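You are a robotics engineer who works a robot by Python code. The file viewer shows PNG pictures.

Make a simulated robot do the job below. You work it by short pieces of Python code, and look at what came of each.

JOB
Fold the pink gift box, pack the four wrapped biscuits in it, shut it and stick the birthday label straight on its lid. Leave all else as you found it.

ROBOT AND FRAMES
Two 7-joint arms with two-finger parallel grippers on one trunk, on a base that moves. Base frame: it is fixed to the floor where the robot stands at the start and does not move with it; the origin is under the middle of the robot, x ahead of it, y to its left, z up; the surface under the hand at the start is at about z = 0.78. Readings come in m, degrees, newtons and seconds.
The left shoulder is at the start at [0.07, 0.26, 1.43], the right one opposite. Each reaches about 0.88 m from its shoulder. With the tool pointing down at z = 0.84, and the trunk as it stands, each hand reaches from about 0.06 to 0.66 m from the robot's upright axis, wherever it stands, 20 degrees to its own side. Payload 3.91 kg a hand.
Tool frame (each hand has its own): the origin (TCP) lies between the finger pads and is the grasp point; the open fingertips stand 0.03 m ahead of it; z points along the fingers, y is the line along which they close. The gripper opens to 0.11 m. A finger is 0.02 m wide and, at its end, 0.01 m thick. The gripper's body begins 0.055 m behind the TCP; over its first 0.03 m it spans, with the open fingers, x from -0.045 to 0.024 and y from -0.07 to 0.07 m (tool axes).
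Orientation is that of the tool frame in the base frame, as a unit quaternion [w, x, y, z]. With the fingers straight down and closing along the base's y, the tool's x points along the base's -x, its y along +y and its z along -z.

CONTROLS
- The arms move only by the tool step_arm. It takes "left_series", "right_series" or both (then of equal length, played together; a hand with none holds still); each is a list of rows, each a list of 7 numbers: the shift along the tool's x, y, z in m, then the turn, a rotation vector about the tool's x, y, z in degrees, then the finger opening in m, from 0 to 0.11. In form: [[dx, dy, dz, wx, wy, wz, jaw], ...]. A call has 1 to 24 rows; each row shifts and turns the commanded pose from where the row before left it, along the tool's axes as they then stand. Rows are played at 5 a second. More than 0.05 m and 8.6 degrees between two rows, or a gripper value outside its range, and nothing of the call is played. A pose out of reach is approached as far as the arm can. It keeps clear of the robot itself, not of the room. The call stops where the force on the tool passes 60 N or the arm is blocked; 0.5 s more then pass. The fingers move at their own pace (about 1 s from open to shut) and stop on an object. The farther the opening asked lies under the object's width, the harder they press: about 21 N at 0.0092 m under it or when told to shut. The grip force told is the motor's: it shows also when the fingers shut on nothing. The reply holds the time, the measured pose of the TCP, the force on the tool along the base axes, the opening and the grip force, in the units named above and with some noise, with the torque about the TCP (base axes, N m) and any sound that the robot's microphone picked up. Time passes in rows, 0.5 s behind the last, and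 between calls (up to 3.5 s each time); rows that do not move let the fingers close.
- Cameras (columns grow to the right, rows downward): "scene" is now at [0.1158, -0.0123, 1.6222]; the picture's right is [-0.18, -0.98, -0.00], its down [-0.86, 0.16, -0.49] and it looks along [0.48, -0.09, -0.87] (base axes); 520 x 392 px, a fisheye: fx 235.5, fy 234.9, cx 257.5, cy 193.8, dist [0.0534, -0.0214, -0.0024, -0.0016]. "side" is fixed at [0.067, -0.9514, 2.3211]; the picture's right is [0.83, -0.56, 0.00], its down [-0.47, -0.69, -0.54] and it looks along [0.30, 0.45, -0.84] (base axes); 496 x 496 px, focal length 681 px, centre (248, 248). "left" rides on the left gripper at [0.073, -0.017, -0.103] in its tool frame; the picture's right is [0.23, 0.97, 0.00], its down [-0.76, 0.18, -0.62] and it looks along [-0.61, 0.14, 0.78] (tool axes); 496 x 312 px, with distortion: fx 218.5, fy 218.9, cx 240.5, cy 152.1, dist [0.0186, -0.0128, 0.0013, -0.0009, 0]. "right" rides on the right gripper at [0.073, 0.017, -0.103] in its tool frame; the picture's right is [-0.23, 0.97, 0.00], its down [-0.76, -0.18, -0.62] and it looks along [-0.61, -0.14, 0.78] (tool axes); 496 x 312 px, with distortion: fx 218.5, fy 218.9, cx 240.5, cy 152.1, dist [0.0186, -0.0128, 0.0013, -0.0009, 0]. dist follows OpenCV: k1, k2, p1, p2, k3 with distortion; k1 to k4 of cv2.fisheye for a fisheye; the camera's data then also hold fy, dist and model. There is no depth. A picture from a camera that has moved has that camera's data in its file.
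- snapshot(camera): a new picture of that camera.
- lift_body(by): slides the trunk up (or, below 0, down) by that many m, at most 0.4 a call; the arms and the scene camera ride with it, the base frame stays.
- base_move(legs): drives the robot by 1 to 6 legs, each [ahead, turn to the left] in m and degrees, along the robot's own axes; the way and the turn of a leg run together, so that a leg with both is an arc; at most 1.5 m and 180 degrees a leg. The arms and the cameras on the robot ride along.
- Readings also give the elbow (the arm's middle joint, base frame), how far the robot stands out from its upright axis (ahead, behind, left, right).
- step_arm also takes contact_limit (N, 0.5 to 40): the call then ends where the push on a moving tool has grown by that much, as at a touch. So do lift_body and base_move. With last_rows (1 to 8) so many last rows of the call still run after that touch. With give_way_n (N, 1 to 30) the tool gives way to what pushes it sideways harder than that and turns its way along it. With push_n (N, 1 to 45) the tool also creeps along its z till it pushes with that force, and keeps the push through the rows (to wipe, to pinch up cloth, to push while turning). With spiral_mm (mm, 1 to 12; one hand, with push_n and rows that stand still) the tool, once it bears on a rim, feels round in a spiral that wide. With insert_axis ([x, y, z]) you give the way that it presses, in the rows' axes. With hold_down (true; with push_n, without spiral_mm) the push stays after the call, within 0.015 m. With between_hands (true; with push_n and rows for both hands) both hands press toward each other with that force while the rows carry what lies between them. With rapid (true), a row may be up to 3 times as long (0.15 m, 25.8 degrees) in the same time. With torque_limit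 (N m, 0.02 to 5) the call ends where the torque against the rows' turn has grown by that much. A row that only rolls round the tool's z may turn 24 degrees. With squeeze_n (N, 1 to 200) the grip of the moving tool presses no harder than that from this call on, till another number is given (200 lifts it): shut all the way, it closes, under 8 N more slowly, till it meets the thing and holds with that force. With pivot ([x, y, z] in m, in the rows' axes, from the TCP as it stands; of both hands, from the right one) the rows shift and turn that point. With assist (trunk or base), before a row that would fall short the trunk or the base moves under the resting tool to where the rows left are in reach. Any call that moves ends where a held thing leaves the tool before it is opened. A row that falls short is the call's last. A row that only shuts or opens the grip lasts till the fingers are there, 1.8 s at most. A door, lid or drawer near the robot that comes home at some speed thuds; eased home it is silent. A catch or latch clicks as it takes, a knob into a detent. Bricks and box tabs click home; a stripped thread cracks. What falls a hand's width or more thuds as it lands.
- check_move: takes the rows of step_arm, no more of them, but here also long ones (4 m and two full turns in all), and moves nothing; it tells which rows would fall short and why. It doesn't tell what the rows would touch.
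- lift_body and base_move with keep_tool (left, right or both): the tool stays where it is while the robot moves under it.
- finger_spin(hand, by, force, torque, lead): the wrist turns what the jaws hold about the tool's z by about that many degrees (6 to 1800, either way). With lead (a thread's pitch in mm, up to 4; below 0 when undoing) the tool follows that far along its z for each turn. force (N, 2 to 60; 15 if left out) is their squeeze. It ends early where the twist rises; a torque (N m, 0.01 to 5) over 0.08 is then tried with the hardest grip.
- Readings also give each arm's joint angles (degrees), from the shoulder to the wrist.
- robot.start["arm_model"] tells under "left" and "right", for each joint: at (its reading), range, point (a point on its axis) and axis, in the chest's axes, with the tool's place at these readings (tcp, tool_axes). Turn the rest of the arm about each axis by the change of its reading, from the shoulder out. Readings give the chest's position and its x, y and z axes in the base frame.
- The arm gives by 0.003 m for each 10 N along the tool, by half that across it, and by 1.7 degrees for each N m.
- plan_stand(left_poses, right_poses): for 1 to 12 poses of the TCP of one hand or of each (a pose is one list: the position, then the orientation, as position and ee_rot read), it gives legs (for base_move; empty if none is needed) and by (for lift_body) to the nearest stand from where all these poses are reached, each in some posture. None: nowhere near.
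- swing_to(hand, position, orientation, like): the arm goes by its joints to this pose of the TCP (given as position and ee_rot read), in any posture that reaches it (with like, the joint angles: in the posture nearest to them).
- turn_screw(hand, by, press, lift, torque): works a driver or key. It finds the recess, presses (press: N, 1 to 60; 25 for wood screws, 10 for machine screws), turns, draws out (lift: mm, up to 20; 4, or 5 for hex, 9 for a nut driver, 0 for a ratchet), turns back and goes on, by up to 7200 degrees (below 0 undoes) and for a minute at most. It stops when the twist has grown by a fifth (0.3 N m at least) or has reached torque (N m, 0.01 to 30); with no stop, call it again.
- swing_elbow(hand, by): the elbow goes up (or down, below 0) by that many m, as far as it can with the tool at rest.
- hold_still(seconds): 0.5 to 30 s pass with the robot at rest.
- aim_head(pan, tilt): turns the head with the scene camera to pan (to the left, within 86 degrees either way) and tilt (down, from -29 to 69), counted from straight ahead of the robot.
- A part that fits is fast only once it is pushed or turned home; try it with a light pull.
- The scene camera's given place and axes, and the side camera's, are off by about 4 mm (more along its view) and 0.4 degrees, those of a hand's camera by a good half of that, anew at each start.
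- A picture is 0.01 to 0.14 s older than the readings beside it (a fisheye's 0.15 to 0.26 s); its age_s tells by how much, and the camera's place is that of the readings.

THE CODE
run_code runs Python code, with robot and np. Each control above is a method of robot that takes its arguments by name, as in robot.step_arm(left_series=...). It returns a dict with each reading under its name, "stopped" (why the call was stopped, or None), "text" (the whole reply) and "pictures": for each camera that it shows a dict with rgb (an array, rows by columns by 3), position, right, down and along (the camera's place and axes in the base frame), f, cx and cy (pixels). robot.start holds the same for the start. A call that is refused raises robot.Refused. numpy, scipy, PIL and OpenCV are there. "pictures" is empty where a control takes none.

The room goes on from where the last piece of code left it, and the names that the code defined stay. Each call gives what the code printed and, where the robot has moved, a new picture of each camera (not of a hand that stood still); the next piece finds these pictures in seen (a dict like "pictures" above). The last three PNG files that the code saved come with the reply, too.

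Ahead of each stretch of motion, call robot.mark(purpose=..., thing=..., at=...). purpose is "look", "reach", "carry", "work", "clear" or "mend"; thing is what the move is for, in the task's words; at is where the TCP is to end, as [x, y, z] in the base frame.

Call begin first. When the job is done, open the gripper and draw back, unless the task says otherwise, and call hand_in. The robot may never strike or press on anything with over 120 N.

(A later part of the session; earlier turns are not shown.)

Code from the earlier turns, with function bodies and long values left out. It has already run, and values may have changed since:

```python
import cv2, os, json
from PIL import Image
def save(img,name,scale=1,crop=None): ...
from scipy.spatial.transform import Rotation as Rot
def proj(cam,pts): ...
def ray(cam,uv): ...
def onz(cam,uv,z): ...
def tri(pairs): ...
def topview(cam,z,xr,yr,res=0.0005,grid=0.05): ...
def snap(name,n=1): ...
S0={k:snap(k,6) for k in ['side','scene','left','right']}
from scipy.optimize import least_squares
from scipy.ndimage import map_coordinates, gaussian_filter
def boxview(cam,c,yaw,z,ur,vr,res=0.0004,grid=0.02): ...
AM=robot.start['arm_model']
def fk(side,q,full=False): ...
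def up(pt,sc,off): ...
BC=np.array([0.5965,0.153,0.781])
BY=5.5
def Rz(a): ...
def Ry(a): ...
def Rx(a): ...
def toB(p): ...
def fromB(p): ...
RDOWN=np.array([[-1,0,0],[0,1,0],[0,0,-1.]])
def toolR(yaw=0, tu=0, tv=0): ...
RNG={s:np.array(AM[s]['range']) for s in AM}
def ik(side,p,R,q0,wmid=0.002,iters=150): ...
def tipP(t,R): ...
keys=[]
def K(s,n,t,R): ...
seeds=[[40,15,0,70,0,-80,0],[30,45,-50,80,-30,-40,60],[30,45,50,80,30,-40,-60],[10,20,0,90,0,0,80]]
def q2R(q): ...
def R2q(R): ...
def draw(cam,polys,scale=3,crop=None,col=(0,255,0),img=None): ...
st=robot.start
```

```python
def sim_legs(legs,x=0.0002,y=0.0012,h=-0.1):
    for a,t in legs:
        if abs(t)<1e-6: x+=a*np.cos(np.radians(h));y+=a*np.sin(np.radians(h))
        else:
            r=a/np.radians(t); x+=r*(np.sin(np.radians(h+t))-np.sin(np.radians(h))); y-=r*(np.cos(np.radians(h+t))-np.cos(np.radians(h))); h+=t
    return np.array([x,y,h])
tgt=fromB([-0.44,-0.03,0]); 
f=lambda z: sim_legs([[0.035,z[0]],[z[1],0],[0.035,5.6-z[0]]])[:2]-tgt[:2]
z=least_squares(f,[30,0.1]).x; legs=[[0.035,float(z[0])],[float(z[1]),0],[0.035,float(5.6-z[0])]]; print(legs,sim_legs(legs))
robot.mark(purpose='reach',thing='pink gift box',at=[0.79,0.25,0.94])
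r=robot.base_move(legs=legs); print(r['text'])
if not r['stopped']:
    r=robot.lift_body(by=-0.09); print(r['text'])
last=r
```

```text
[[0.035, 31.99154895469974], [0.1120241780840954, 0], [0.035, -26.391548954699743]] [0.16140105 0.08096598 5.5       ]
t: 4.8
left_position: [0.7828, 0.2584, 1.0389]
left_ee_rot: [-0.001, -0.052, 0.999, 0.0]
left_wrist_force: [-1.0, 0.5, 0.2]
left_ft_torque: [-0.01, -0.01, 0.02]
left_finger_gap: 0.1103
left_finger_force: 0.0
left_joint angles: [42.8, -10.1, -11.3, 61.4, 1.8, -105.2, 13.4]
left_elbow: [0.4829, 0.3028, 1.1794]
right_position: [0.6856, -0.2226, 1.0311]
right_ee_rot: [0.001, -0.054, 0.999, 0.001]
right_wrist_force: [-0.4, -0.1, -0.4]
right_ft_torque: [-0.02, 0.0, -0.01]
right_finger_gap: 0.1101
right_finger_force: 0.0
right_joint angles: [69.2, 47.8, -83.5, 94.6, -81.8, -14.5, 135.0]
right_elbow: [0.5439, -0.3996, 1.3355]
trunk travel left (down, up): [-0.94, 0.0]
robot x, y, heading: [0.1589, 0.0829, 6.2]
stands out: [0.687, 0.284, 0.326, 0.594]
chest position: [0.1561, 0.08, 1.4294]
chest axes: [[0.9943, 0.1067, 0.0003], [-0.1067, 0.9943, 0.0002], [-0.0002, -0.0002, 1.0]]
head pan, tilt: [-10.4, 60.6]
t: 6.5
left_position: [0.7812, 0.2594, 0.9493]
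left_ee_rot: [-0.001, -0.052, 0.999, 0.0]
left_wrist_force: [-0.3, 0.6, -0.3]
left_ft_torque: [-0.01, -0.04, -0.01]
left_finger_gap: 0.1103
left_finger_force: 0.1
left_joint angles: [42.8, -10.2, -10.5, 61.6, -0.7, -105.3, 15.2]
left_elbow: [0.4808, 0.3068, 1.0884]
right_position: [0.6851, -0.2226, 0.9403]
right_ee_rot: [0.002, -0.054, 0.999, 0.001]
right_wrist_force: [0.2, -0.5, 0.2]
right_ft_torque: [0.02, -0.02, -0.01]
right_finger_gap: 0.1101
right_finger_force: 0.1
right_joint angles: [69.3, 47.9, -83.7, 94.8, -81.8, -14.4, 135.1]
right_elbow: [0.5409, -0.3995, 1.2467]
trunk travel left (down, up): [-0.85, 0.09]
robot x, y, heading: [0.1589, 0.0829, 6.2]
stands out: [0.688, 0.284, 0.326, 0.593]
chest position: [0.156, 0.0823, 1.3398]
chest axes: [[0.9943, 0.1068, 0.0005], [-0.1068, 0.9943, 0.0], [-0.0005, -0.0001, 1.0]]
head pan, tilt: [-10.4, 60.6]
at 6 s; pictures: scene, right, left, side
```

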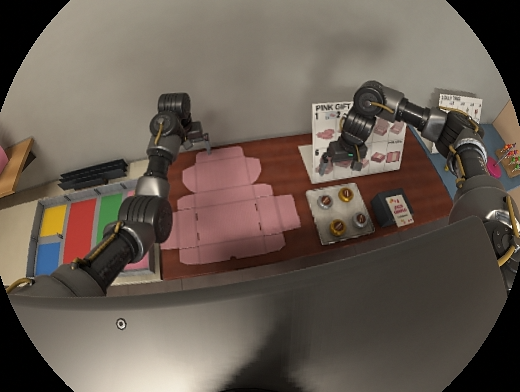

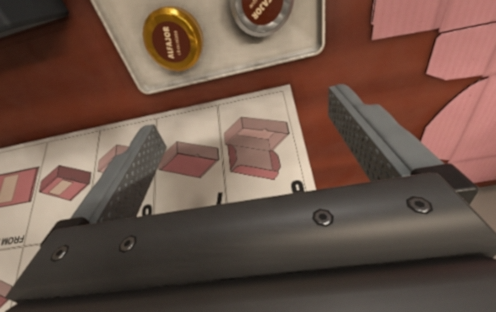

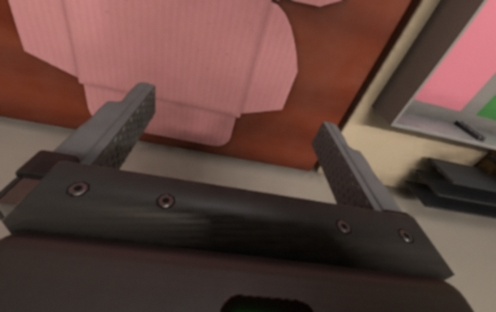

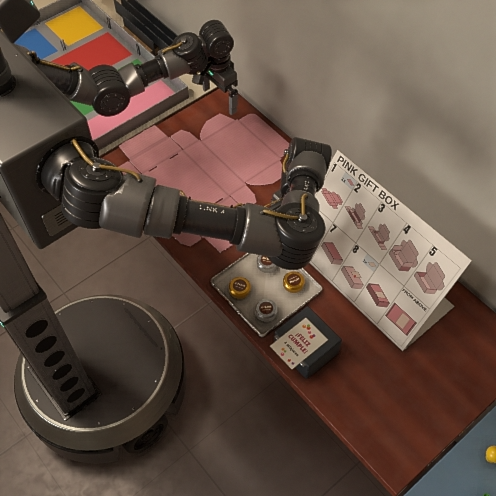

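```python
S1={k:snap(k,10) for k in ['side','scene','left','right']}
st1=last
D0=dict(W=72,L=113,Hf=62,Le=110,E=178,e0=74,e1=133,e2=130.5,ev=155,e3=117,Hb=63,Dl=140,Ll=102.5,Tk=59,Lt=98,Df=157,d1=250,d2=195,d0=268,
        Hs=63,Ts=8,Hi=61,i0=69,i1=65,sv=107,s0=23,s1=52)
def panels(D):
    g=type('o',(),D); W,L=g.W,g.L; P={}
    # name: (parent, hinge point, hinge axis (positive angle folds up), polygon)
    P['base']=(None,None,None,[(-W,-L),(-W,L),(W,L),(W,-L)])
    P['front']=('base',(-W,0),(0,1,0),[(-W,-g.Le),(-W-g.Hf,-g.Le),(-W-g.Hf,-12),(-W-g.Hf+10,-4),(-W-g.Hf+10,4),(-W-g.Hf,12),(-W-g.Hf,g.Le),(-W,g.Le)])
    ub=W+g.Hb; ul=ub+g.Dl; ut=ul+g.Tk
    P['back']=('base',(W,0),(0,-1,0),[(W,-g.Le),(ub,-g.Le),(ub,g.Le),(W,g.Le)])
    P['lid']=('back',(ub,0),(0,-1,0),[(ub,-g.Ll),(ul,-g.Ll),(ul,g.Ll),(ub,g.Ll)])
    P['tuck']=('lid',(ul,0),(0,-1,0),[(ul,-g.Lt),(ut-22,-g.Lt),(ut-6.5,-g.Lt+6.5),(ut,-g.Lt+22),(ut,g.Lt-22),(ut-6.5,g.Lt-6.5),(ut-22,g.Lt),(ul,g.Lt)])
    for n,s in (('L',1),('R',-1)):
        ax=(s,0,0)
        for w,t,par in (('f',-1,'front'),('b',1,'back')):
            P['ear'+w+n]=(par,(0,s*g.Le),ax,[(t*g.e0,s*g.Le),(t*g.e0,s*g.E),(t*g.e3,s*g.E),(t*g.e2,s*g.ev),(t*g.e1,s*g.Le)])
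        P['dust'+n]=('lid',(0,s*g.Ll),ax,[(ub+2,s*g.Ll),(ub+4,s*113),(ub+12,s*124),(ub+33,s*143),(g.d2,s*g.Df),(g.d1,s*g.Df),(g.d0,s*g.Ll)])
        a=L+g.Hs;b=a+g.Ts;c=b+g.Hi
        P['out'+n]=('base',(0,s*L),ax,[(-W,s*L),(-W,s*a),(W,s*a),(W,s*L)])
        P['strip'+n]=('out'+n,(0,s*a),ax,[(-g.i0,s*a),(-g.i0,s*b),(g.i0,s*b),(g.i0,s*a)])
        P['in'+n]=('strip'+n,(0,s*b),ax,[(-g.i0,s*b),(-g.i1,s*c),(-50,s*c),(-49,s*(c+2.5)),(-26,s*(c+2.5)),(-25,s*c),(25,s*c),(26,s*(c+2.5)),(49,s*(c+2.5)),(50,s*c),(g.i1,s*c),(g.i0,s*b)])
    return P
def pose_panels(D,ang):
    P=panels(D);T={}
    for n,(par,hp,ax,poly) in P.items():
        if par is None: T[n]=(np.eye(3),np.zeros(3));continue
        Rp,pp=T[par]; o=np.array([hp[0],hp[1],0.]); Ri=Rot.from_rotvec(np.array(ax,float)*np.radians(ang.get(n,0))).as_matrix()
        T[n]=(Rp@Ri,Rp@(o-Ri@o)+pp)
    return P,T
def box_polys(D,ang,bp,names=None):
    # bp: x,y,z(top of base),yaw
    P,T=pose_panels(D,ang);out={}
    for n,(par,hp,ax,poly) in P.items():
        if names and n not in names: continue
        pl=np.c_[np.array(poly+[poly[0]],float),np.zeros(len(poly)+1)]
        out[n]=((pl@T[n][0].T+T[n][1])/1000)@Rz(bp[3]).T+np.array(bp[:3])
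    return out
BP=[0.5965,0.153,0.783,5.5]
for k,sc,cr in (('scene',6,(140,130,320,280)),('left',3,None),('right',3,None)):
    Image.fromarray(draw(S1[k],box_polys(D0,{},BP).values(),sc,cr)).save('o_%s.png'%k)
```

```text
at 6 s; pictures: o_scene.png, o_left.png, o_right.png
```

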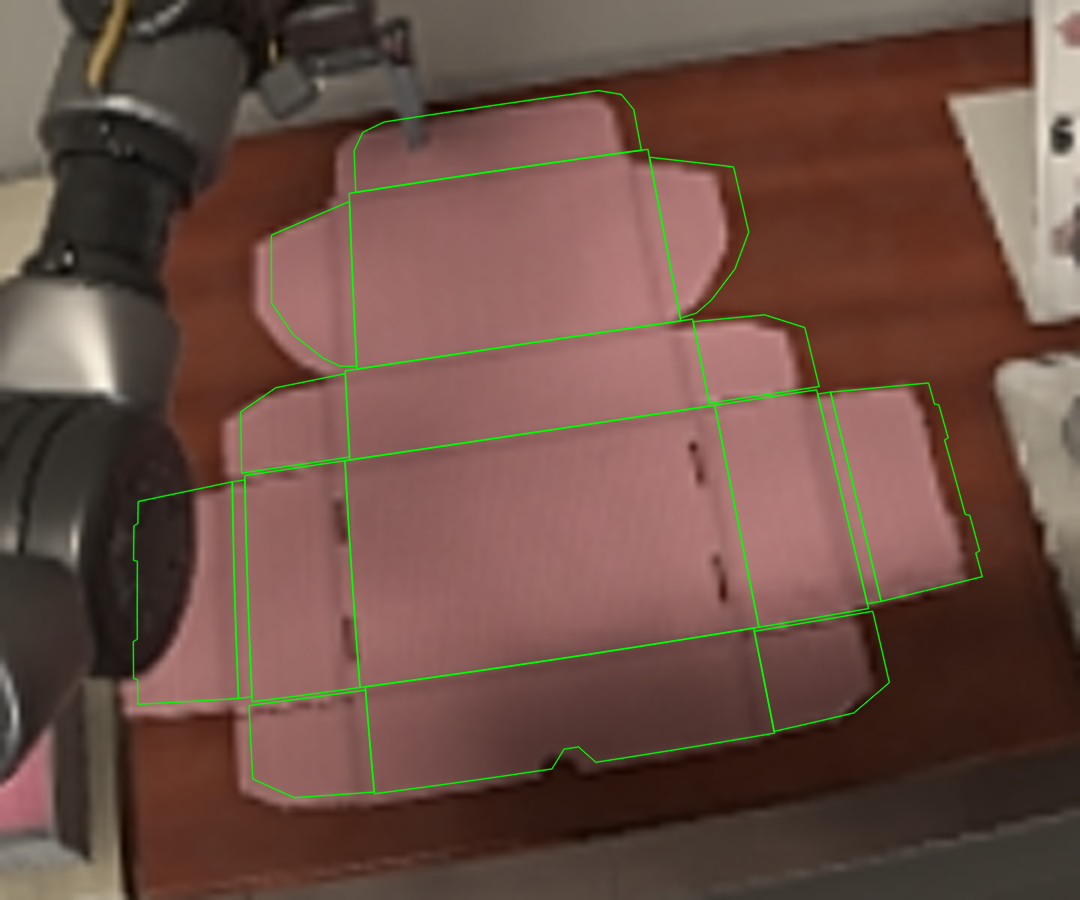

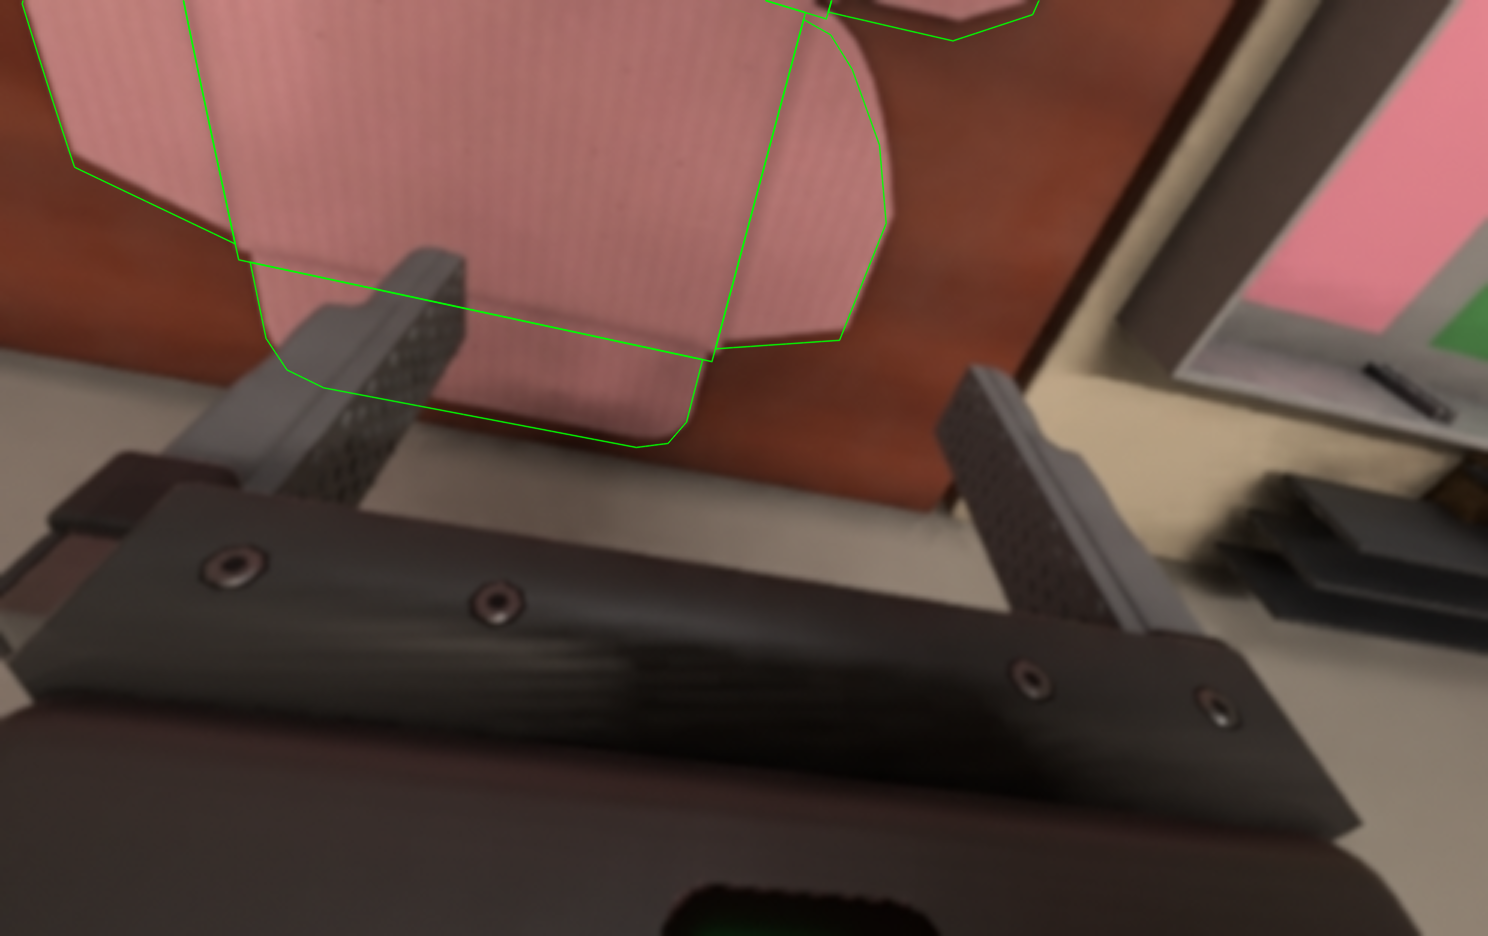

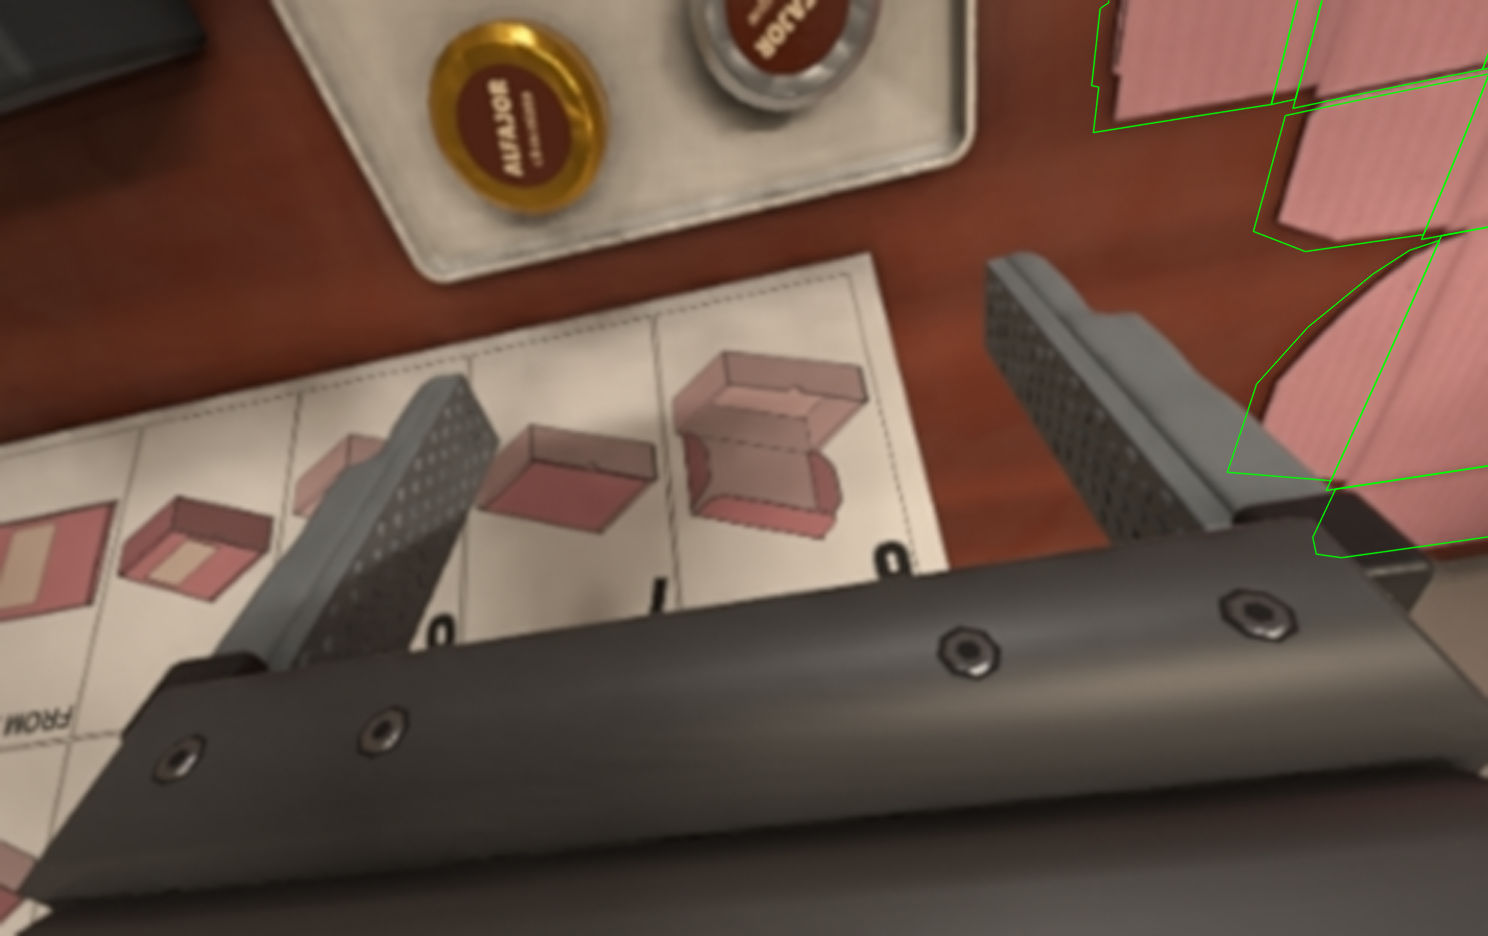

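```python
def camadj(cam,d):
    # d: shift along right,down,along (m) and rotation about them (deg)
    c=dict(cam); A=np.stack([cam['right'],cam['down'],cam['along']],1)
    u,_,vt=np.linalg.svd(A);A=u@vt
    c['position']=cam['position']+A@d[:3]; A2=A@Rot.from_rotvec(np.radians(d[3:6])).as_matrix()
    c['right'],c['down'],c['along']=A2.T; return c
OUT={'front':[1,5],'tuck':[0,3,6]}
for n in 'LR':
    OUT['earf'+n]=[1,2,3];OUT['earb'+n]=[1,2,3];OUT['dust'+n]=[4,5];OUT['in'+n]=[0,1,5,9,10]
def outline_samples(D,bp,ang={},step=6,idx=None):
    polys=box_polys(D,ang,bp,OUT.keys())
    if idx is None:
        idx=[]
        for n,es in OUT.items():
            for e in es:
                Ln=np.linalg.norm(polys[n][e+1]-polys[n][e])*1000
                k=max(1,int((Ln-8)/step))
                for t in (np.arange(k)+0.5)/k: idx.append((n,e,(4+t*(Ln-8))/Ln))
    P=np.array([polys[n][e]*(1-t)+polys[n][e+1]*t for n,e,t in idx])
    T=np.array([polys[n][e+1]-polys[n][e] for n,e,t in idx]);T/=np.linalg.norm(T,axis=1,keepdims=True)
    C=np.array([polys[n][:-1].mean(0) for n,e,t in idx])
    return P,T,C,idx
def ispink(c): return (c[...,0]>1.22*c[...,1])&(c[...,0]<1.85*c[...,1])&(c[...,2]>0.86*c[...,1])&(c[...,0]>85)
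def isbrown(c): return (c[...,0]>1.6*c[...,1])&(c[...,2]<0.88*c[...,1])&(c[...,0]>35)
def measure(cam,D,bp,rng,ang={}):
    P,T,C,idx=outline_samples(D,bp,ang)
    uv=proj(cam,P); t=proj(cam,P+T*1e-3)-uv; t/=np.linalg.norm(t,axis=1,keepdims=True); n=np.c_[t[:,1],-t[:,0]]
    inn=proj(cam,P+(C-P)*0.05)-uv; n*=-np.sign((inn*n).sum(1))[:,None]
    im=cam['rgb'].astype(float); H,W=im.shape[:2]; ss=np.arange(-rng-3,rng+3.01,0.25); out=[]
    front=((P-cam['position'])@cam['along'])>0.05
    for i in range(len(P)):
        if not front[i]: continue
        pts=uv[i]+ss[:,None]*n[i]
        if pts.min()<1 or pts[:,0].max()>W-2 or pts[:,1].max()>H-2: continue
        col=np.stack([map_coordinates(im[...,k],[pts[:,1],pts[:,0]],order=1) for k in range(3)],1)
        g=col[:,1]+col[:,2]; d=-np.gradient(gaussian_filter(g,2)); j=12+np.argmax(d[12:-12])
        a,b=col[j-11],col[j+11]
        if ispink(a) and isbrown(b) and g[j-11]-g[j+11]>50:
            lev=(g[j-11]+g[j+11])/2; seg=g[j-11:j+12]; k=np.argmax(seg<lev)
            s=ss[j-11+k-1]+0.25*(seg[k-1]-lev)/(seg[k-1]-seg[k]+1e-9)
            out.append((idx[i],uv[i]+s*n[i],n[i]))
    return out
FIT=['W','Hf','E','Dl','Tk','Lt','Df','d1','d0','Hi','i1','e3','e2']
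CAMS=['side','scene','left','right']
views=[(S0['side'],'side',0),(S0['scene'],'scene',0),(S0['left'],'left',0),(S0['right'],'right',0),(S1['side'],'side',0),(S1['scene'],'scene',1),(S1['left'],'left',1),(S1['right'],'right',1)]
def unpack(x):
    D=dict(D0)
    for i,k in enumerate(FIT): D[k]=D0[k]+x[i]
    j=len(FIT); z=0.783+x[j+6]/1000
    bps=[[0.5965+x[j]/1000,0.155+x[j+1]/1000,z,5.5+x[j+2]],[0.591+x[j+3]/1000,0.160+x[j+4]/1000,z,5.6+x[j+5]]]
    cd={k:x[j+7+6*i:j+13+6*i]*np.array([1e-3]*3+[1]*3) for i,k in enumerate(CAMS)}
    return D,bps,cd
sig=np.r_[[0.5]+[1.5]*(len(FIT)-1),[20,20,2,20,20,2,3],[4,4,7,.4,.4,.4]*2,[2,2,4,.25,.25,.25]*2]
def bundle(x,views,rngs=(5,3,2)):
    for rng in rngs:
        D,bps,cd=unpack(x); M=[measure(camadj(c,cd[k]),D,bps[f],rng*(2 if k in('left','right') else 1)) for c,k,f in views]
        def res(x):
            D,bps,cd=unpack(x); r=[]
            for (c,k,f),m in zip(views,M):
                if not m: continue
                P=outline_samples(D,bps[f],idx=[a[0] for a in m])[0]
                r.append(((proj(camadj(c,cd[k]),P)-np.array([a[1] for a in m]))*np.array([a[2] for a in m])).sum(1)/0.6)
            r=np.concatenate(r); r=np.sign(r)*np.sqrt(2*(np.sqrt(1+r*r*4)-1)/4)
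            return np.r_[r,x/sig]
        o=least_squares(res,x,x_scale=sig); x=o.x
        print(rng,[len(m) for m in M],np.sqrt(np.mean(o.fun[:-len(x)]**2))*0.6)
    return x,o
XB,o=bundle(np.zeros(len(sig)),views)
D,bps,CD=unpack(XB); print({k:round(D[k],1) for k in FIT}); print(np.round(bps,4))
for k in CAMS: print(k,np.round(CD[k]*np.array([1e3]*3+[1]*3),2))
print(np.round(np.sqrt(np.diag(np.linalg.inv(o.jac.T@o.jac)))[len(FIT):len(FIT)+7],2))
```

```text
5 [161, 100, 98, 42, 112, 144, 56, 33] 0.16599511419488147
3 [159, 96, 99, 42, 110, 140, 53, 31] 0.12801187650088647
2 [159, 96, 99, 42, 110, 142, 54, 31] 0.12776283527666543
{'W': np.float64(72.0), 'Hf': np.float64(62.9), 'E': np.float64(177.5), 'Dl': np.float64(138.8), 'Tk': np.float64(57.8), 'Lt': np.float64(97.9), 'Df': np.float64(156.1), 'd1': np.float64(249.0), 'd0': np.float64(268.2), 'Hi': np.float64(60.3), 'i1': np.float64(66.2), 'e3': np.float64(116.2), 'e2': np.float64(129.7)}
[[0.5955 0.1528 0.7858 5.3861]
 [0.5916 0.1547 0.7858 5.6178]]
side [-0.84  0.83  3.2  -0.03 -0.01  0.13]
scene [ 2.81  0.23 -2.8   0.08  0.41  0.43]
left [ 1.2   1.53  0.16  0.08 -0.03 -0.12]
right [-0.92 -1.39  5.58  0.06  0.28 -0.03]
[1.99 1.73 0.15 1.82 1.57 0.15 1.82]
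at 6 s; pictures: none, as the robot has not moved
```

```python
from scipy.interpolate import PchipInterpolator, CubicSpline
from scipy.spatial.transform import RotationSpline, Slerp
BP=list(bps[1]); ZT=0.7835
def setbox(bp):
    global BC,BY,BP
    BP=list(bp); BC=np.array([bp[0],bp[1],ZT]); BY=bp[3]
setbox(BP)
CMD={}
def sync(r,sides=('left','right'),jaw=True):
    for s in sides:
        j=CMD[s][2] if s in CMD else 0.11
        CMD[s]=(np.array(r[s+'_position']),q2R(r[s+'_ee_rot']),j)
sync(last)
def TP(pt,Rb,jaw,off=(0,0,30)):
    # pose (base frame) that puts the tool point off (mm) at box-frame point pt (mm)
    R=Rz(BY)@Rb; return (fromB(np.array(pt,float)/1000)-R@(np.array(off,float)/1000),R,jaw/1000)
def torows(p0,poses):
    rows=[];p,R,_=p0
    for (p1,R1,j) in poses:
        rows.append([*map(float,R.T@(p1-p)),*map(float,np.degrees(Rot.from_matrix(R.T@R1).as_rotvec())),float(np.clip(j,0,0.11))]); p,R=p1,R1
    return rows
def spline(way,n=None,v=0.04,w=7.5,ease=True,off=(0,0,0)):
    # smooth path through poses; n rows or as few as the speed limits allow
    off=np.array(off,float)/1000
    ps=np.array([a[0]+a[1]@off for a in way]);Rs=Rot.from_matrix([a[1] for a in way]);js=np.array([a[2] for a in way])
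    tc=np.array([a[0] for a in way])
    d=np.maximum(np.linalg.norm(np.diff(tc,axis=0),axis=1)/v,np.degrees((Rs[:-1].inv()*Rs[1:]).magnitude())/w)+1e-3
    t=np.r_[0,np.cumsum(d)]; fp=PchipInterpolator(t,ps); fj=PchipInterpolator(t,js)
    rv=(Rs[0].inv()*Rs).as_rotvec(); fr=PchipInterpolator(t,rv)
    def make(n):
        wt=np.ones(n)
        if ease and n>3:
            e=ease if isinstance(ease,tuple) else (1,1)
            if e[0]: wt[0]=0.45; wt[1]=0.85
            if e[1]: wt[-1]=0.3; wt[-2]=min(wt[-2],0.7)
        tt=np.cumsum(wt)/wt.sum()*t[-1]; out=[]
        for x in tt:
            R=(Rs[0]*Rot.from_rotvec(fr(x))).as_matrix(); out.append((fp(x)-R@off,R,float(fj(x))))
        return out
    if n: return make(n)
    n=max(2,int(np.ceil(t[-1])))
    while True:
        o=make(n); rows=np.array(torows(way[0],o))
        if np.linalg.norm(rows[:,:3],axis=1).max()<min(0.0495,v*1.24) and np.linalg.norm(rows[:,3:6],axis=1).max()<min(8.55,w*1.14): return o
        n+=1
def tipB(r,s,off=(0,0,30)):
    return toB(np.array(r[s+'_position'])+q2R(r[s+'_ee_rot'])@(np.array(off,float)/1000))*1000
def report(r,sides=('left','right')):
    print('t',r['t'],'stopped:',r['stopped'])
    for s in sides:
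        p=np.array(r[s+'_position']);R=q2R(r[s+'_ee_rot'])
        print(' ',s,'tip',np.round(tipB(r,s),1),'err',np.round((p-CMD[s][0])@Rz(BY)*1000,1),np.round(np.degrees(Rot.from_matrix(R@CMD[s][1].T).as_rotvec())@Rz(BY),1),'F',np.round(np.array(r[s+'_wrist_force'])@Rz(BY),1),'T',np.round(np.array(r[s+'_ft_torque'])@Rz(BY),2),'gap',r[s+'_finger_gap'],r[s+'_finger_force'],'q',np.round(r[s+'_joint angles']).astype(int))
    known=('t:','left_','right_','trunk','robot x','stands','chest','head')
    for l in r['text'].split('\n'):
        if not l.startswith(known): print('  >',l)
LOG=[]
def play(left=None,right=None,check=False,quiet=False,**kw):
    global last
    ser={s:p for s,p in (('left',left),('right',right)) if p is not None}
    n=max(len(p) for p in ser.values())
    for s in ser: ser[s]=list(ser[s])+[ser[s][-1]]*(n-len(ser[s]))
    if check:
        k=int(np.ceil(n/24)); ii=list(range(n-1,-1,-k))[::-1]
        r=robot.check_move(**{s+'_series':torows(CMD[s],[p[i] for i in ii]) for s,p in ser.items()}); print(n,'rows:',r['text']); return r
    for a in range(0,n,24):
        r=robot.step_arm(**{s+'_series':torows(CMD[s],p[a:a+24]) for s,p in ser.items()},**kw)
        for s,p in ser.items(): CMD[s]=p[a:a+24][-1]
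        last=r; LOG.append({k:v for k,v in r.items() if k!='pictures'})
        if r['stopped']: break
    if not quiet: report(r)
    return r
def both(wl,wr,**kw):
    n=max(len(spline([CMD['left']]+wl,**kw)),len(spline([CMD['right']]+wr,**kw)))
    return spline([CMD['left']]+wl,n,**kw),spline([CMD['right']]+wr,n,**kw)
def look(name,n=4): return camadj(snap(name,n),CD[name])
HOLD_R=toolR(0,15,-20)
wl=[TP((40,60,90),toolR(0,11,-14),20),TP((0,50,16),HOLD_R,0)]
FR=toolR(90,2)
wr=[TP((-70,-150,95),toolR(65,2),110),TP((-143,-55,10),FR,110,(0,55,30))]
pl,pr=both(wl,wr); play(pl,pr,check=True)
def simq(side,poses,q0=None):
    q=np.array(last[side+'_joint angles'] if q0 is None else q0,float); ch=np.array(last['chest position']);A=np.array(last['chest axes']).T;out=[]
    for p,R,j in poses:
        q,e,m=ik(side,A.T@(p-ch),A.T@R,q,iters=26); out.append((q,e,m))
    return out
for s,p in (('left',pl),('right',pr)):
    for q,e,m in simq(s,p)[::3]: print(s,np.round(q),round(e,4),round(m))
```

```text
13 rows: left hand would fall short: row 4, 5, 6, 7, 8, 9, 10, 11 (row 4: the arm would meet the robot's body; short by 0.015 m and 2.0 degrees; another posture of the arm reaches the last pose; with assist the robot looks for a place from which the rows are in reach)
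left [  40.  -10.  -11.   67.    0. -107.   15.] 0.0 8
left [  25.  -10.  -13.   90.    6. -110.   11.] 0.0 5
left [  13.   -9.  -16.  103.   14. -106.    4.] 0.0 9
left [  2. -12. -14. 107.  23. -96.  -8.] 0.0 11
left [ -3. -22.  -2. 103.  21. -85. -21.] 0.0 1
right [ 74.  48. -93.  99. -77. -13. 136.] 0.0 7
right [  80.   40. -107.  115.  -71.  -18.  137.] 0.0 13
right [  81.   25. -114.  120.  -70.  -23.  133.] 0.0 14
right [  77.    9. -116.  113.  -69.  -25.  119.] 0.0 15
right [  66.    1. -115.   97.  -68.  -28.   97.] 0.0 16
at 6 s; pictures: scene, side
```

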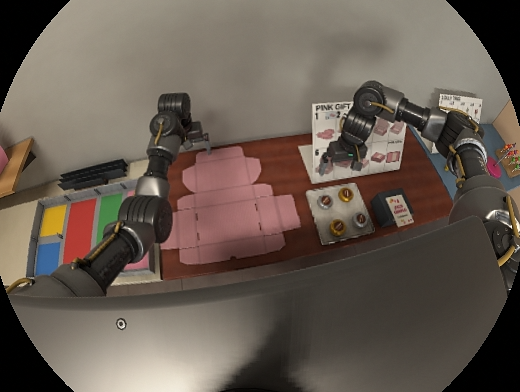

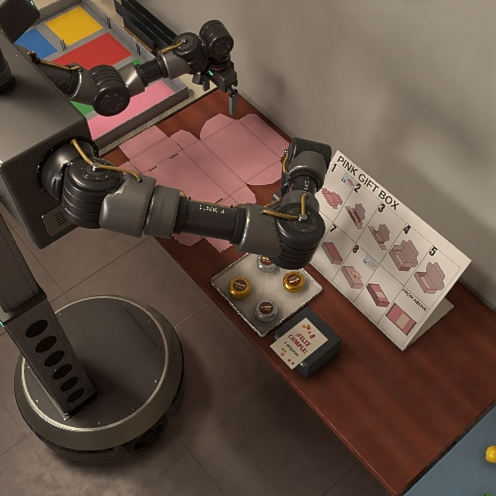

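```python
def ikB(side,pose,q0,iters=120):
    ch=np.array(last['chest position']);A=np.array(last['chest axes']).T
    return ik(side,A.T@(pose[0]-ch),A.T@pose[1],q0,iters=iters)
def fkB(side,q):
    ch=np.array(last['chest position']);A=np.array(last['chest axes']).T
    tp,tR,pts,axs=fk(side,q,True); return ch+A@tp,A@tR,ch+pts@A.T
pre=TP((10,55,75),HOLD_R,110)
qg,e,m=ikB('left',pre,[36,36,-65,95,-58,-18,123]); print(np.round(qg),e,m)
q0=np.array(last['left_joint angles'])
for t in np.linspace(0,1,11):
    p,R,pts=fkB('left',q0+(qg-q0)*t); print(round(t,1),np.round(toB(p+0.03*R[:,2])*1000),np.round(R[:,2],2),'elbow',np.round(toB(pts[3])*1000),'wrist',np.round(toB(pts[5])*1000))
```

```text
[ 47.  29. -73. 108. -65. -43. 147.] 3.266973559021536e-16 19.47666388547178
0.0 [200.  86. 137.] [ 0. -0. -1.] elbow [-98. 162. 305.] wrist [200.  86. 357.]
0.1 [237. 101. 161.] [ 0.2   0.1  -0.97] elbow [-94. 184. 303.] wrist [191.  83. 375.]
0.2 [265. 103. 186.] [ 0.39  0.16 -0.91] elbow [-92. 206. 303.] wrist [177.  77. 386.]
0.3 [280.  94. 207.] [ 0.54  0.16 -0.83] elbow [-91. 229. 303.] wrist [159.  70. 389.]
0.4 [281.  76. 219.] [ 0.65  0.11 -0.75] elbow [-91. 252. 304.] wrist [137.  65. 384.]
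0.5 [268.  53. 219.] [ 0.71  0.03 -0.7 ] elbow [-92. 275. 305.] wrist [111.  62. 373.]
0.6 [240.  32. 206.] [ 0.72 -0.07 -0.69] elbow [-94. 298. 308.] wrist [ 84.  64. 357.]
0.7 [199.  18. 181.] [ 0.68 -0.17 -0.71] elbow [-98. 321. 311.] wrist [ 53.  71. 337.]
0.8 [146.  15. 148.] [ 0.59 -0.26 -0.76] elbow [-103.  344.  315.] wrist [ 21.  84. 316.]
0.9 [ 82.  27. 110.] [ 0.46 -0.3  -0.83] elbow [-109.  367.  320.] wrist [-12. 103. 294.]
1.0 [10. 55. 75.] [ 0.29 -0.3  -0.91] elbow [-116.  390.  326.] wrist [-47. 128. 275.]
at 6 s; pictures: none, as the robot has not moved
```

```python
def hand_pts(p,R,jaw,side='right'):
    g=jaw/2; pts=[]
    for sx in(-.01,.01):
        for sg in (1,-1):
            pts+=[(sx,sg*g,.03),(sx,sg*(g+.01),.03),(sx,sg*(g+.016),0.0)]
    for x in(-.045,.024):
        for y in(-.07,.07):
            for z in(-.055,-.085): pts.append((x,y,z))
    cy=0.017 if side=='right' else -0.017
    for x in(.06,.1):
        for y in(-.025,.025):
            for z in(-.09,-.125): pts.append((x,cy+y,z))
    return np.array(pts)@R.T+p
for goal,sd in [(TP((10,55,75),HOLD_R,110),[36,36,-65,95,-58,-18,123]),(TP((20,70,80),toolR(-30,20,-20),110),[30,20,-50,95,-50,-50,100]),(TP((0,90,90),toolR(-45,15,-20),110),[30,20,-50,95,-50,-50,100])]:
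    qg,e,m=ikB('left',goal,sd,60); print(np.round(qg),round(e,4),m)
    print([np.round(toB(hand_pts(*fkB('left',q0+(qg-q0)*t)[:2],0.11,'left'))[:,0].max()*1000) for t in np.linspace(0,1,11)])
for wl in ([TP((170,110,130),toolR(0,30,-20),60),TP((60,80,70),toolR(0,30,-30),10),TP((0,50,16),HOLD_R,0)],
           [TP((150,200,130),toolR(0,15,-10),60),TP((40,150,70),toolR(0,20,-20),10),TP((0,50,16),HOLD_R,0)],
           [TP((120,60,100),toolR(0,20,-35),40),TP((0,50,16),HOLD_R,0)]):
    play(left=spline([CMD['left']]+wl),check=True)
```

```text
[ 46.  29. -73. 108. -65. -43. 147.] 0.0 19.09787177042584
[np.float64(245.0), np.float64(269.0), np.float64(283.0), np.float64(298.0), np.float64(296.0), np.float64(278.0), np.float64(247.0), np.float64(211.0), np.float64(160.0), np.float64(95.0), np.float64(31.0)]
[ 44.  32. -72. 111. -60. -47. 113.] 0.0 23.820278199936787
[np.float64(245.0), np.float64(265.0), np.float64(275.0), np.float64(287.0), np.float64(285.0), np.float64(278.0), np.float64(260.0), np.float64(228.0), np.float64(184.0), np.float64(127.0), np.float64(60.0)]
[ 53.  35. -82. 114. -60. -39. 106.] 0.0 23.939724609766955
[np.float64(245.0), np.float64(270.0), np.float64(287.0), np.float64(302.0), np.float64(307.0), np.float64(299.0), np.float64(276.0), np.float64(240.0), np.float64(190.0), np.float64(126.0), np.float64(57.0)]
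13 rows: every row is in reach
11 rows: left hand would fall short: row 4, 5, 6, 7, 8, 9, 10 (row 4: the arm would meet the robot's body; short by 0.027 m and 4.0 degrees; another posture of the arm reaches the last pose; with assist the robot looks for a place from which the rows are in reach)
14 rows: left hand would fall short: row 4, 5, 6, 7, 8, 9, 10, 11, 12, 13, 14 (row 4: the arm would meet the robot's body; short by 0.012 m and 7.0 degrees; another posture of the arm reaches the last pose; with assist the robot looks for a place from which the rows are in reach)
at 6 s; pictures: scene, side
```

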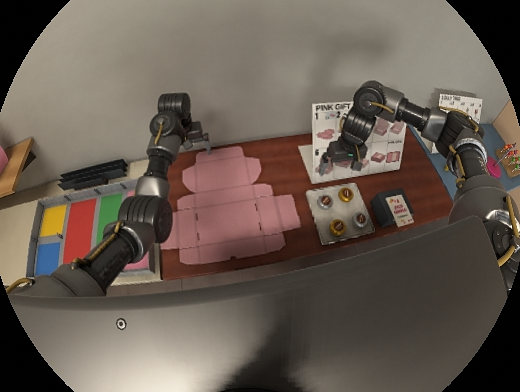

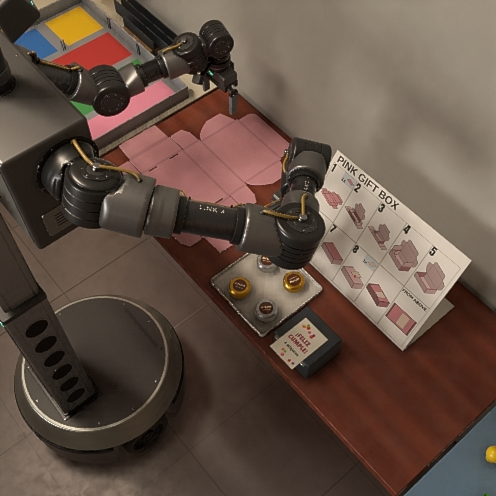

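```python
wl=[TP((170,110,130),toolR(0,30,-20),60),TP((60,80,70),toolR(0,28,-28),10),TP((0,50,18),HOLD_R,0)]
wr=[TP((-70,-150,95),toolR(65,2),110),TP((-144,-55,10),FR,110,(0,55,30))]
pl,pr=both(wl,wr); c=play(pl,pr,check=True)
if 'every row' in c['text']:
    robot.mark(purpose='reach',thing='pink gift box',at=[float(x) for x in pl[-1][0]])
    r=play(pl,pr)
```

```text
13 rows: every row is in reach
t 12.0 stopped: None
  left tip [ 0.1 46.9 17.6] err [-0.  -3.1 -0.4] [-0.1 -0.   0.5] F [-0.1 -0.4 -0.3] T [0.   0.02 0.03] gap 0.0 14.2 q [ 18  16 -35  99 -70 -58 113]
  right tip [-87.9 -53.4  13.9] err [1.3 1.7 2. ] [-0.2  0.3 -0.3] F [-0.1  0.2  0. ] T [ 0.01  0.02 -0.03] gap 0.1101 0.1 q [  70   -1 -120   97  -64  -25   99]
  > left joints allow a turn about the tool's z of: [340.0, -90.0]
  > right joints allow a turn about the tool's z of: [80.0, -280.0]
at 12 s; pictures: scene, right, left, side
```

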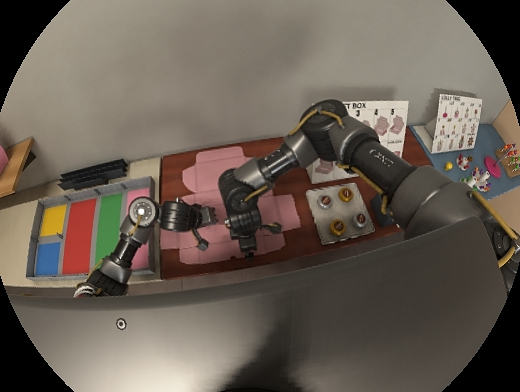

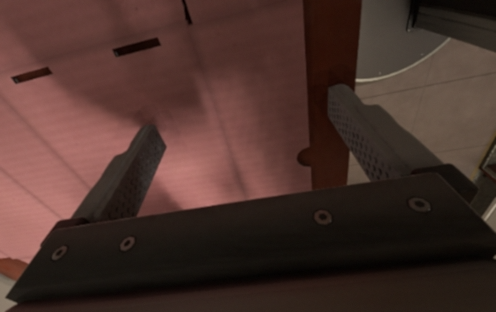

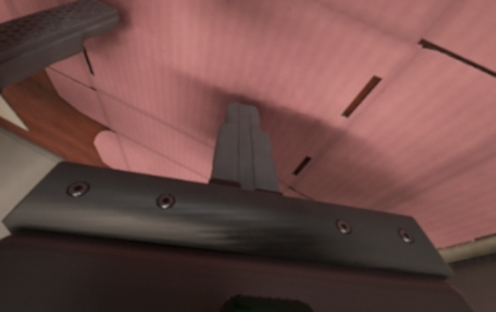

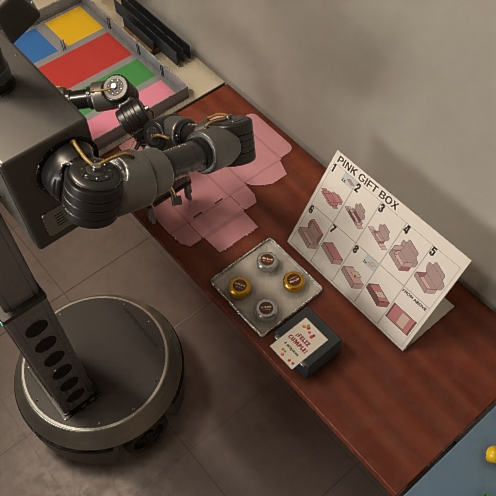

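```python
S2={k:snap(k,8) for k in ['left','right']}
print(robot.snapshot(camera='right').keys())
for k in ('left','right'):
    c=camadj(S2[k],CD[k]); pls=list(box_polys(D,{},BP).values())
    for sv in(1,-1):
        for su in (1,-1):
            pls.append(np.array([[su*23,sv*105,0],[su*52,sv*105,0],[su*52,sv*109.5,0],[su*23,sv*109.5,0],[su*23,sv*105,0]])/1000@Rz(BP[3]).T+BP[:3])
    Image.fromarray(draw(c,pls,3,(0,0,496,260))).save('o_%s.png'%k)
save(S2['right']['rgb'],'z.png',7,(250,0,420,200))
print(S2['right']['position'],last['pictures']['right']['position'],S2['left']['position'],last['pictures']['left']['position'])
print(last['chest position'],last['robot x, y, heading'],last['right_elbow'],last['left_elbow'])
```

```text
dict_keys(['stopped', 'text', 'taken', 'pictures'])
Traceback (most recent call last):
  File "code18", line 11, in <module>
    print(S2['right']['position'],last['pictures']['right']['position'],S2['left']['position'],last['pictures']['left']['position'])
                                  ~~~~~~~~~~~~~~~~^^^^^^^^^
KeyError: 'right'
at 12 s; pictures: o_left.png, o_right.png, z.png
```

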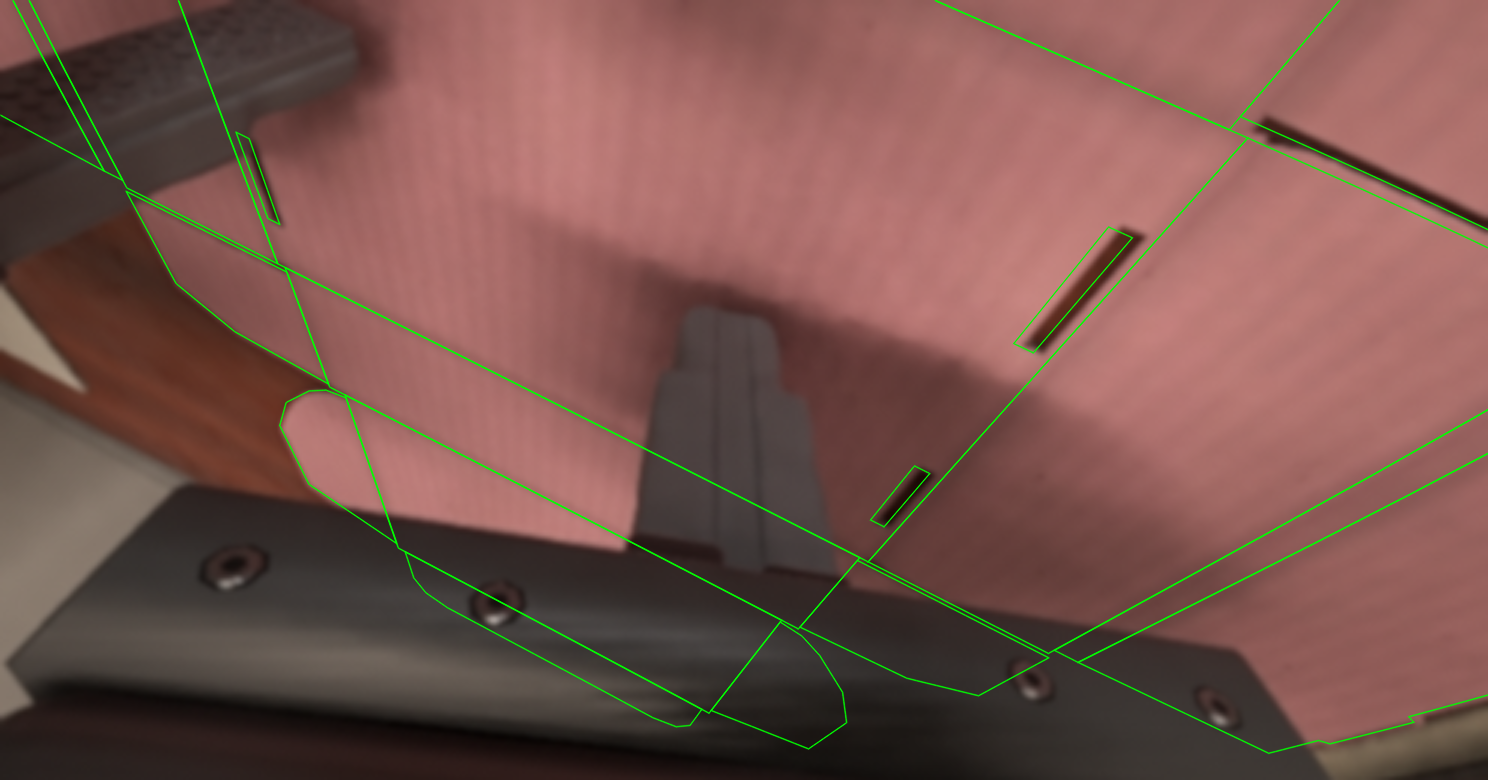

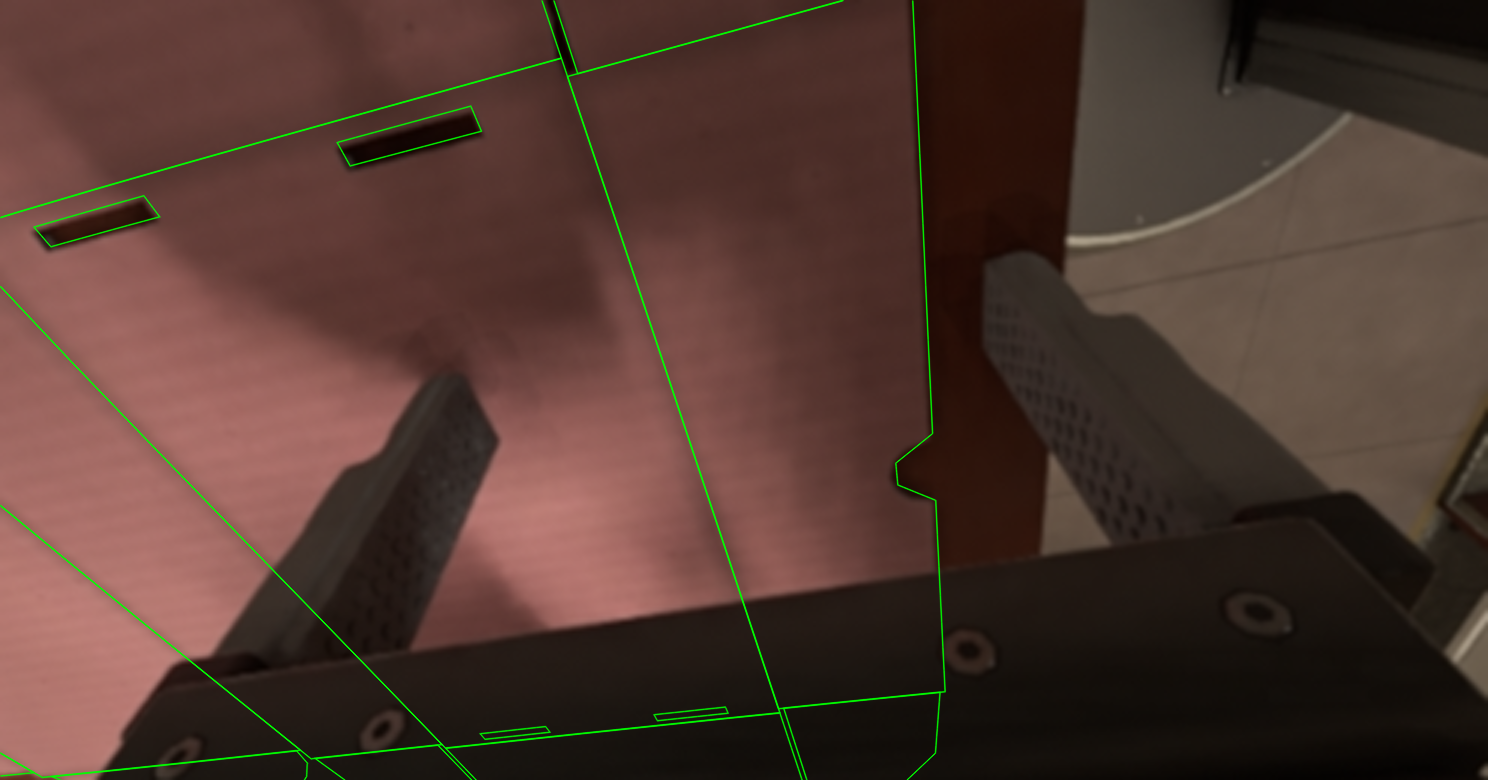

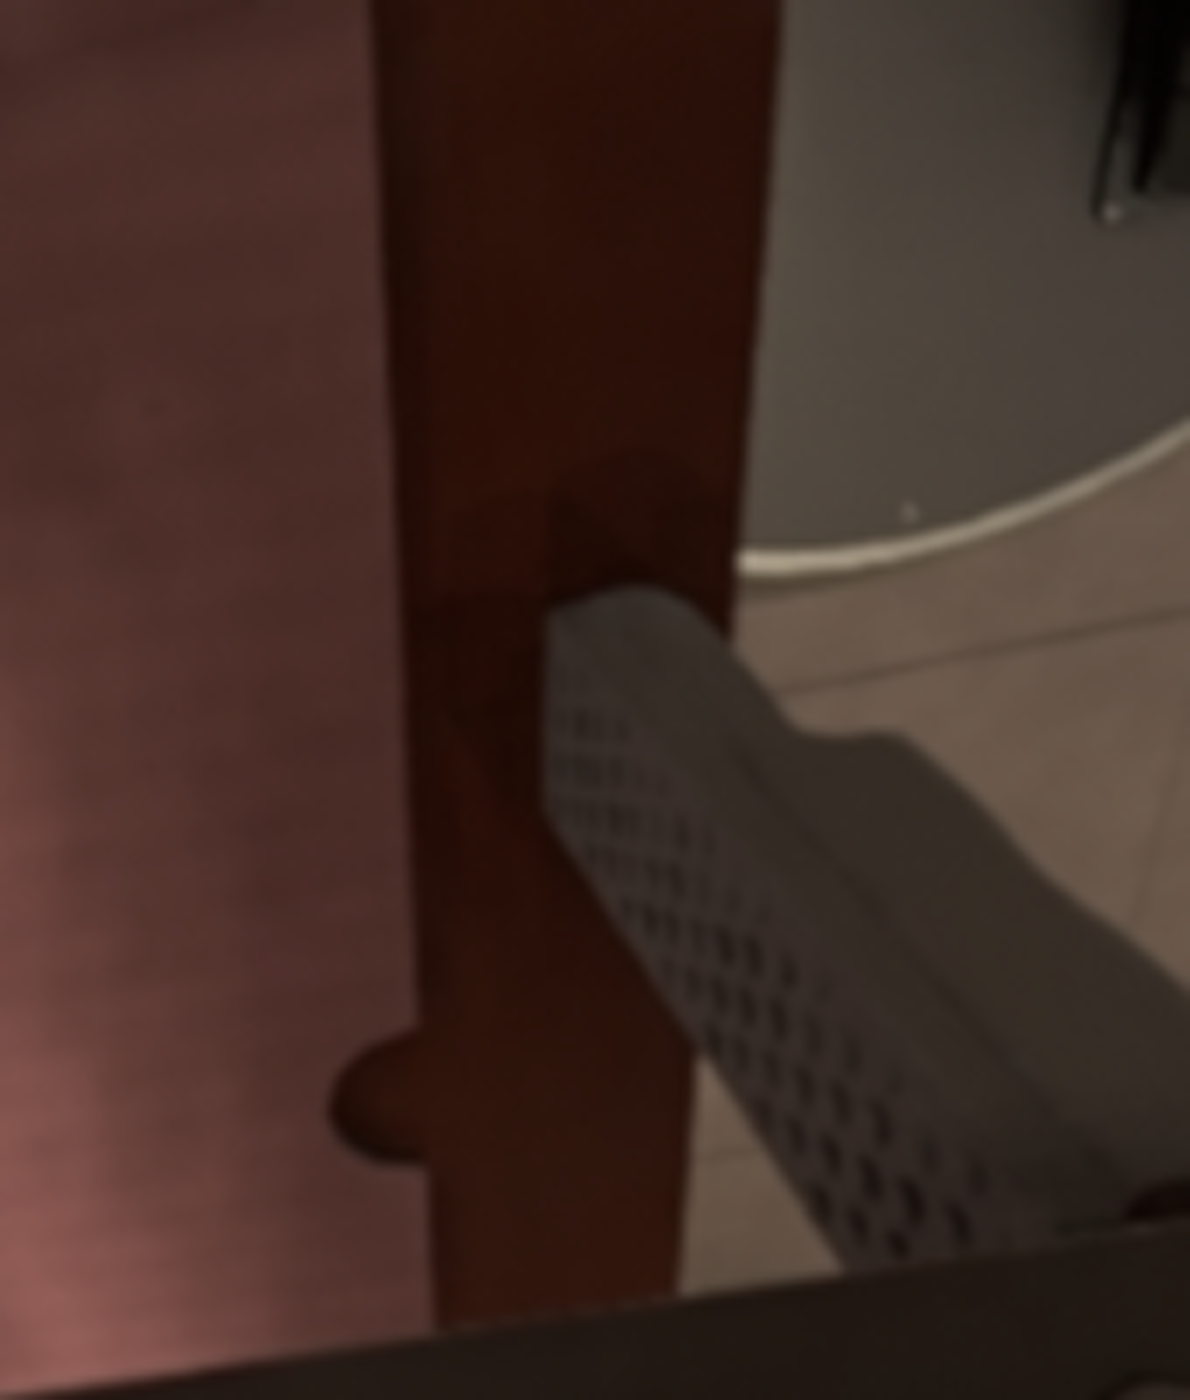

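```python
def hold(side,n=14,rows=9,jaw=None):
    global last
    R=CMD[side][1]; ax=R.T@np.array([0,0,-1.]); j=CMD[side][2] if jaw is None else jaw
    r=robot.step_arm(**{side+'_series':[[0,0,0,0,0,0,j]]*rows},push_n=n,hold_down=True,insert_axis=[float(a) for a in ax])
    last=r; LOG.append({k:v for k,v in r.items() if k!='pictures'}); report(r); sync(r,[side]); return r
robot.mark(purpose='work',thing='pink gift box',at=[float(x) for x in CMD['left'][0]-[0,0,0.01]])
try:
    r=hold('left')
except robot.Refused as e: print('refused',e)
```

```text
t 13.9 stopped: None
  left tip [ 1.3 47.3  2. ] err [  1.1  -2.7 -16. ] [-0.2 -0.2  0.5] F [ 0.   1.5 13. ] T [-0.01  0.03  0.01] gap 0.0 14.6 q [ 17  17 -36  97 -63 -57 106]
  right tip [-87.7 -53.8  14.2] err [1.5 1.2 2.3] [ 0.   0.3 -0.4] F [0.2 0.2 0.2] T [ 0.    0.03 -0.01] gap 0.1101 0.2 q [  70   -1 -120   97  -64  -25   99]
  > left joints allow a turn about the tool's z of: [340.0, -110.0]
at 14 s; pictures: scene, left, side
```

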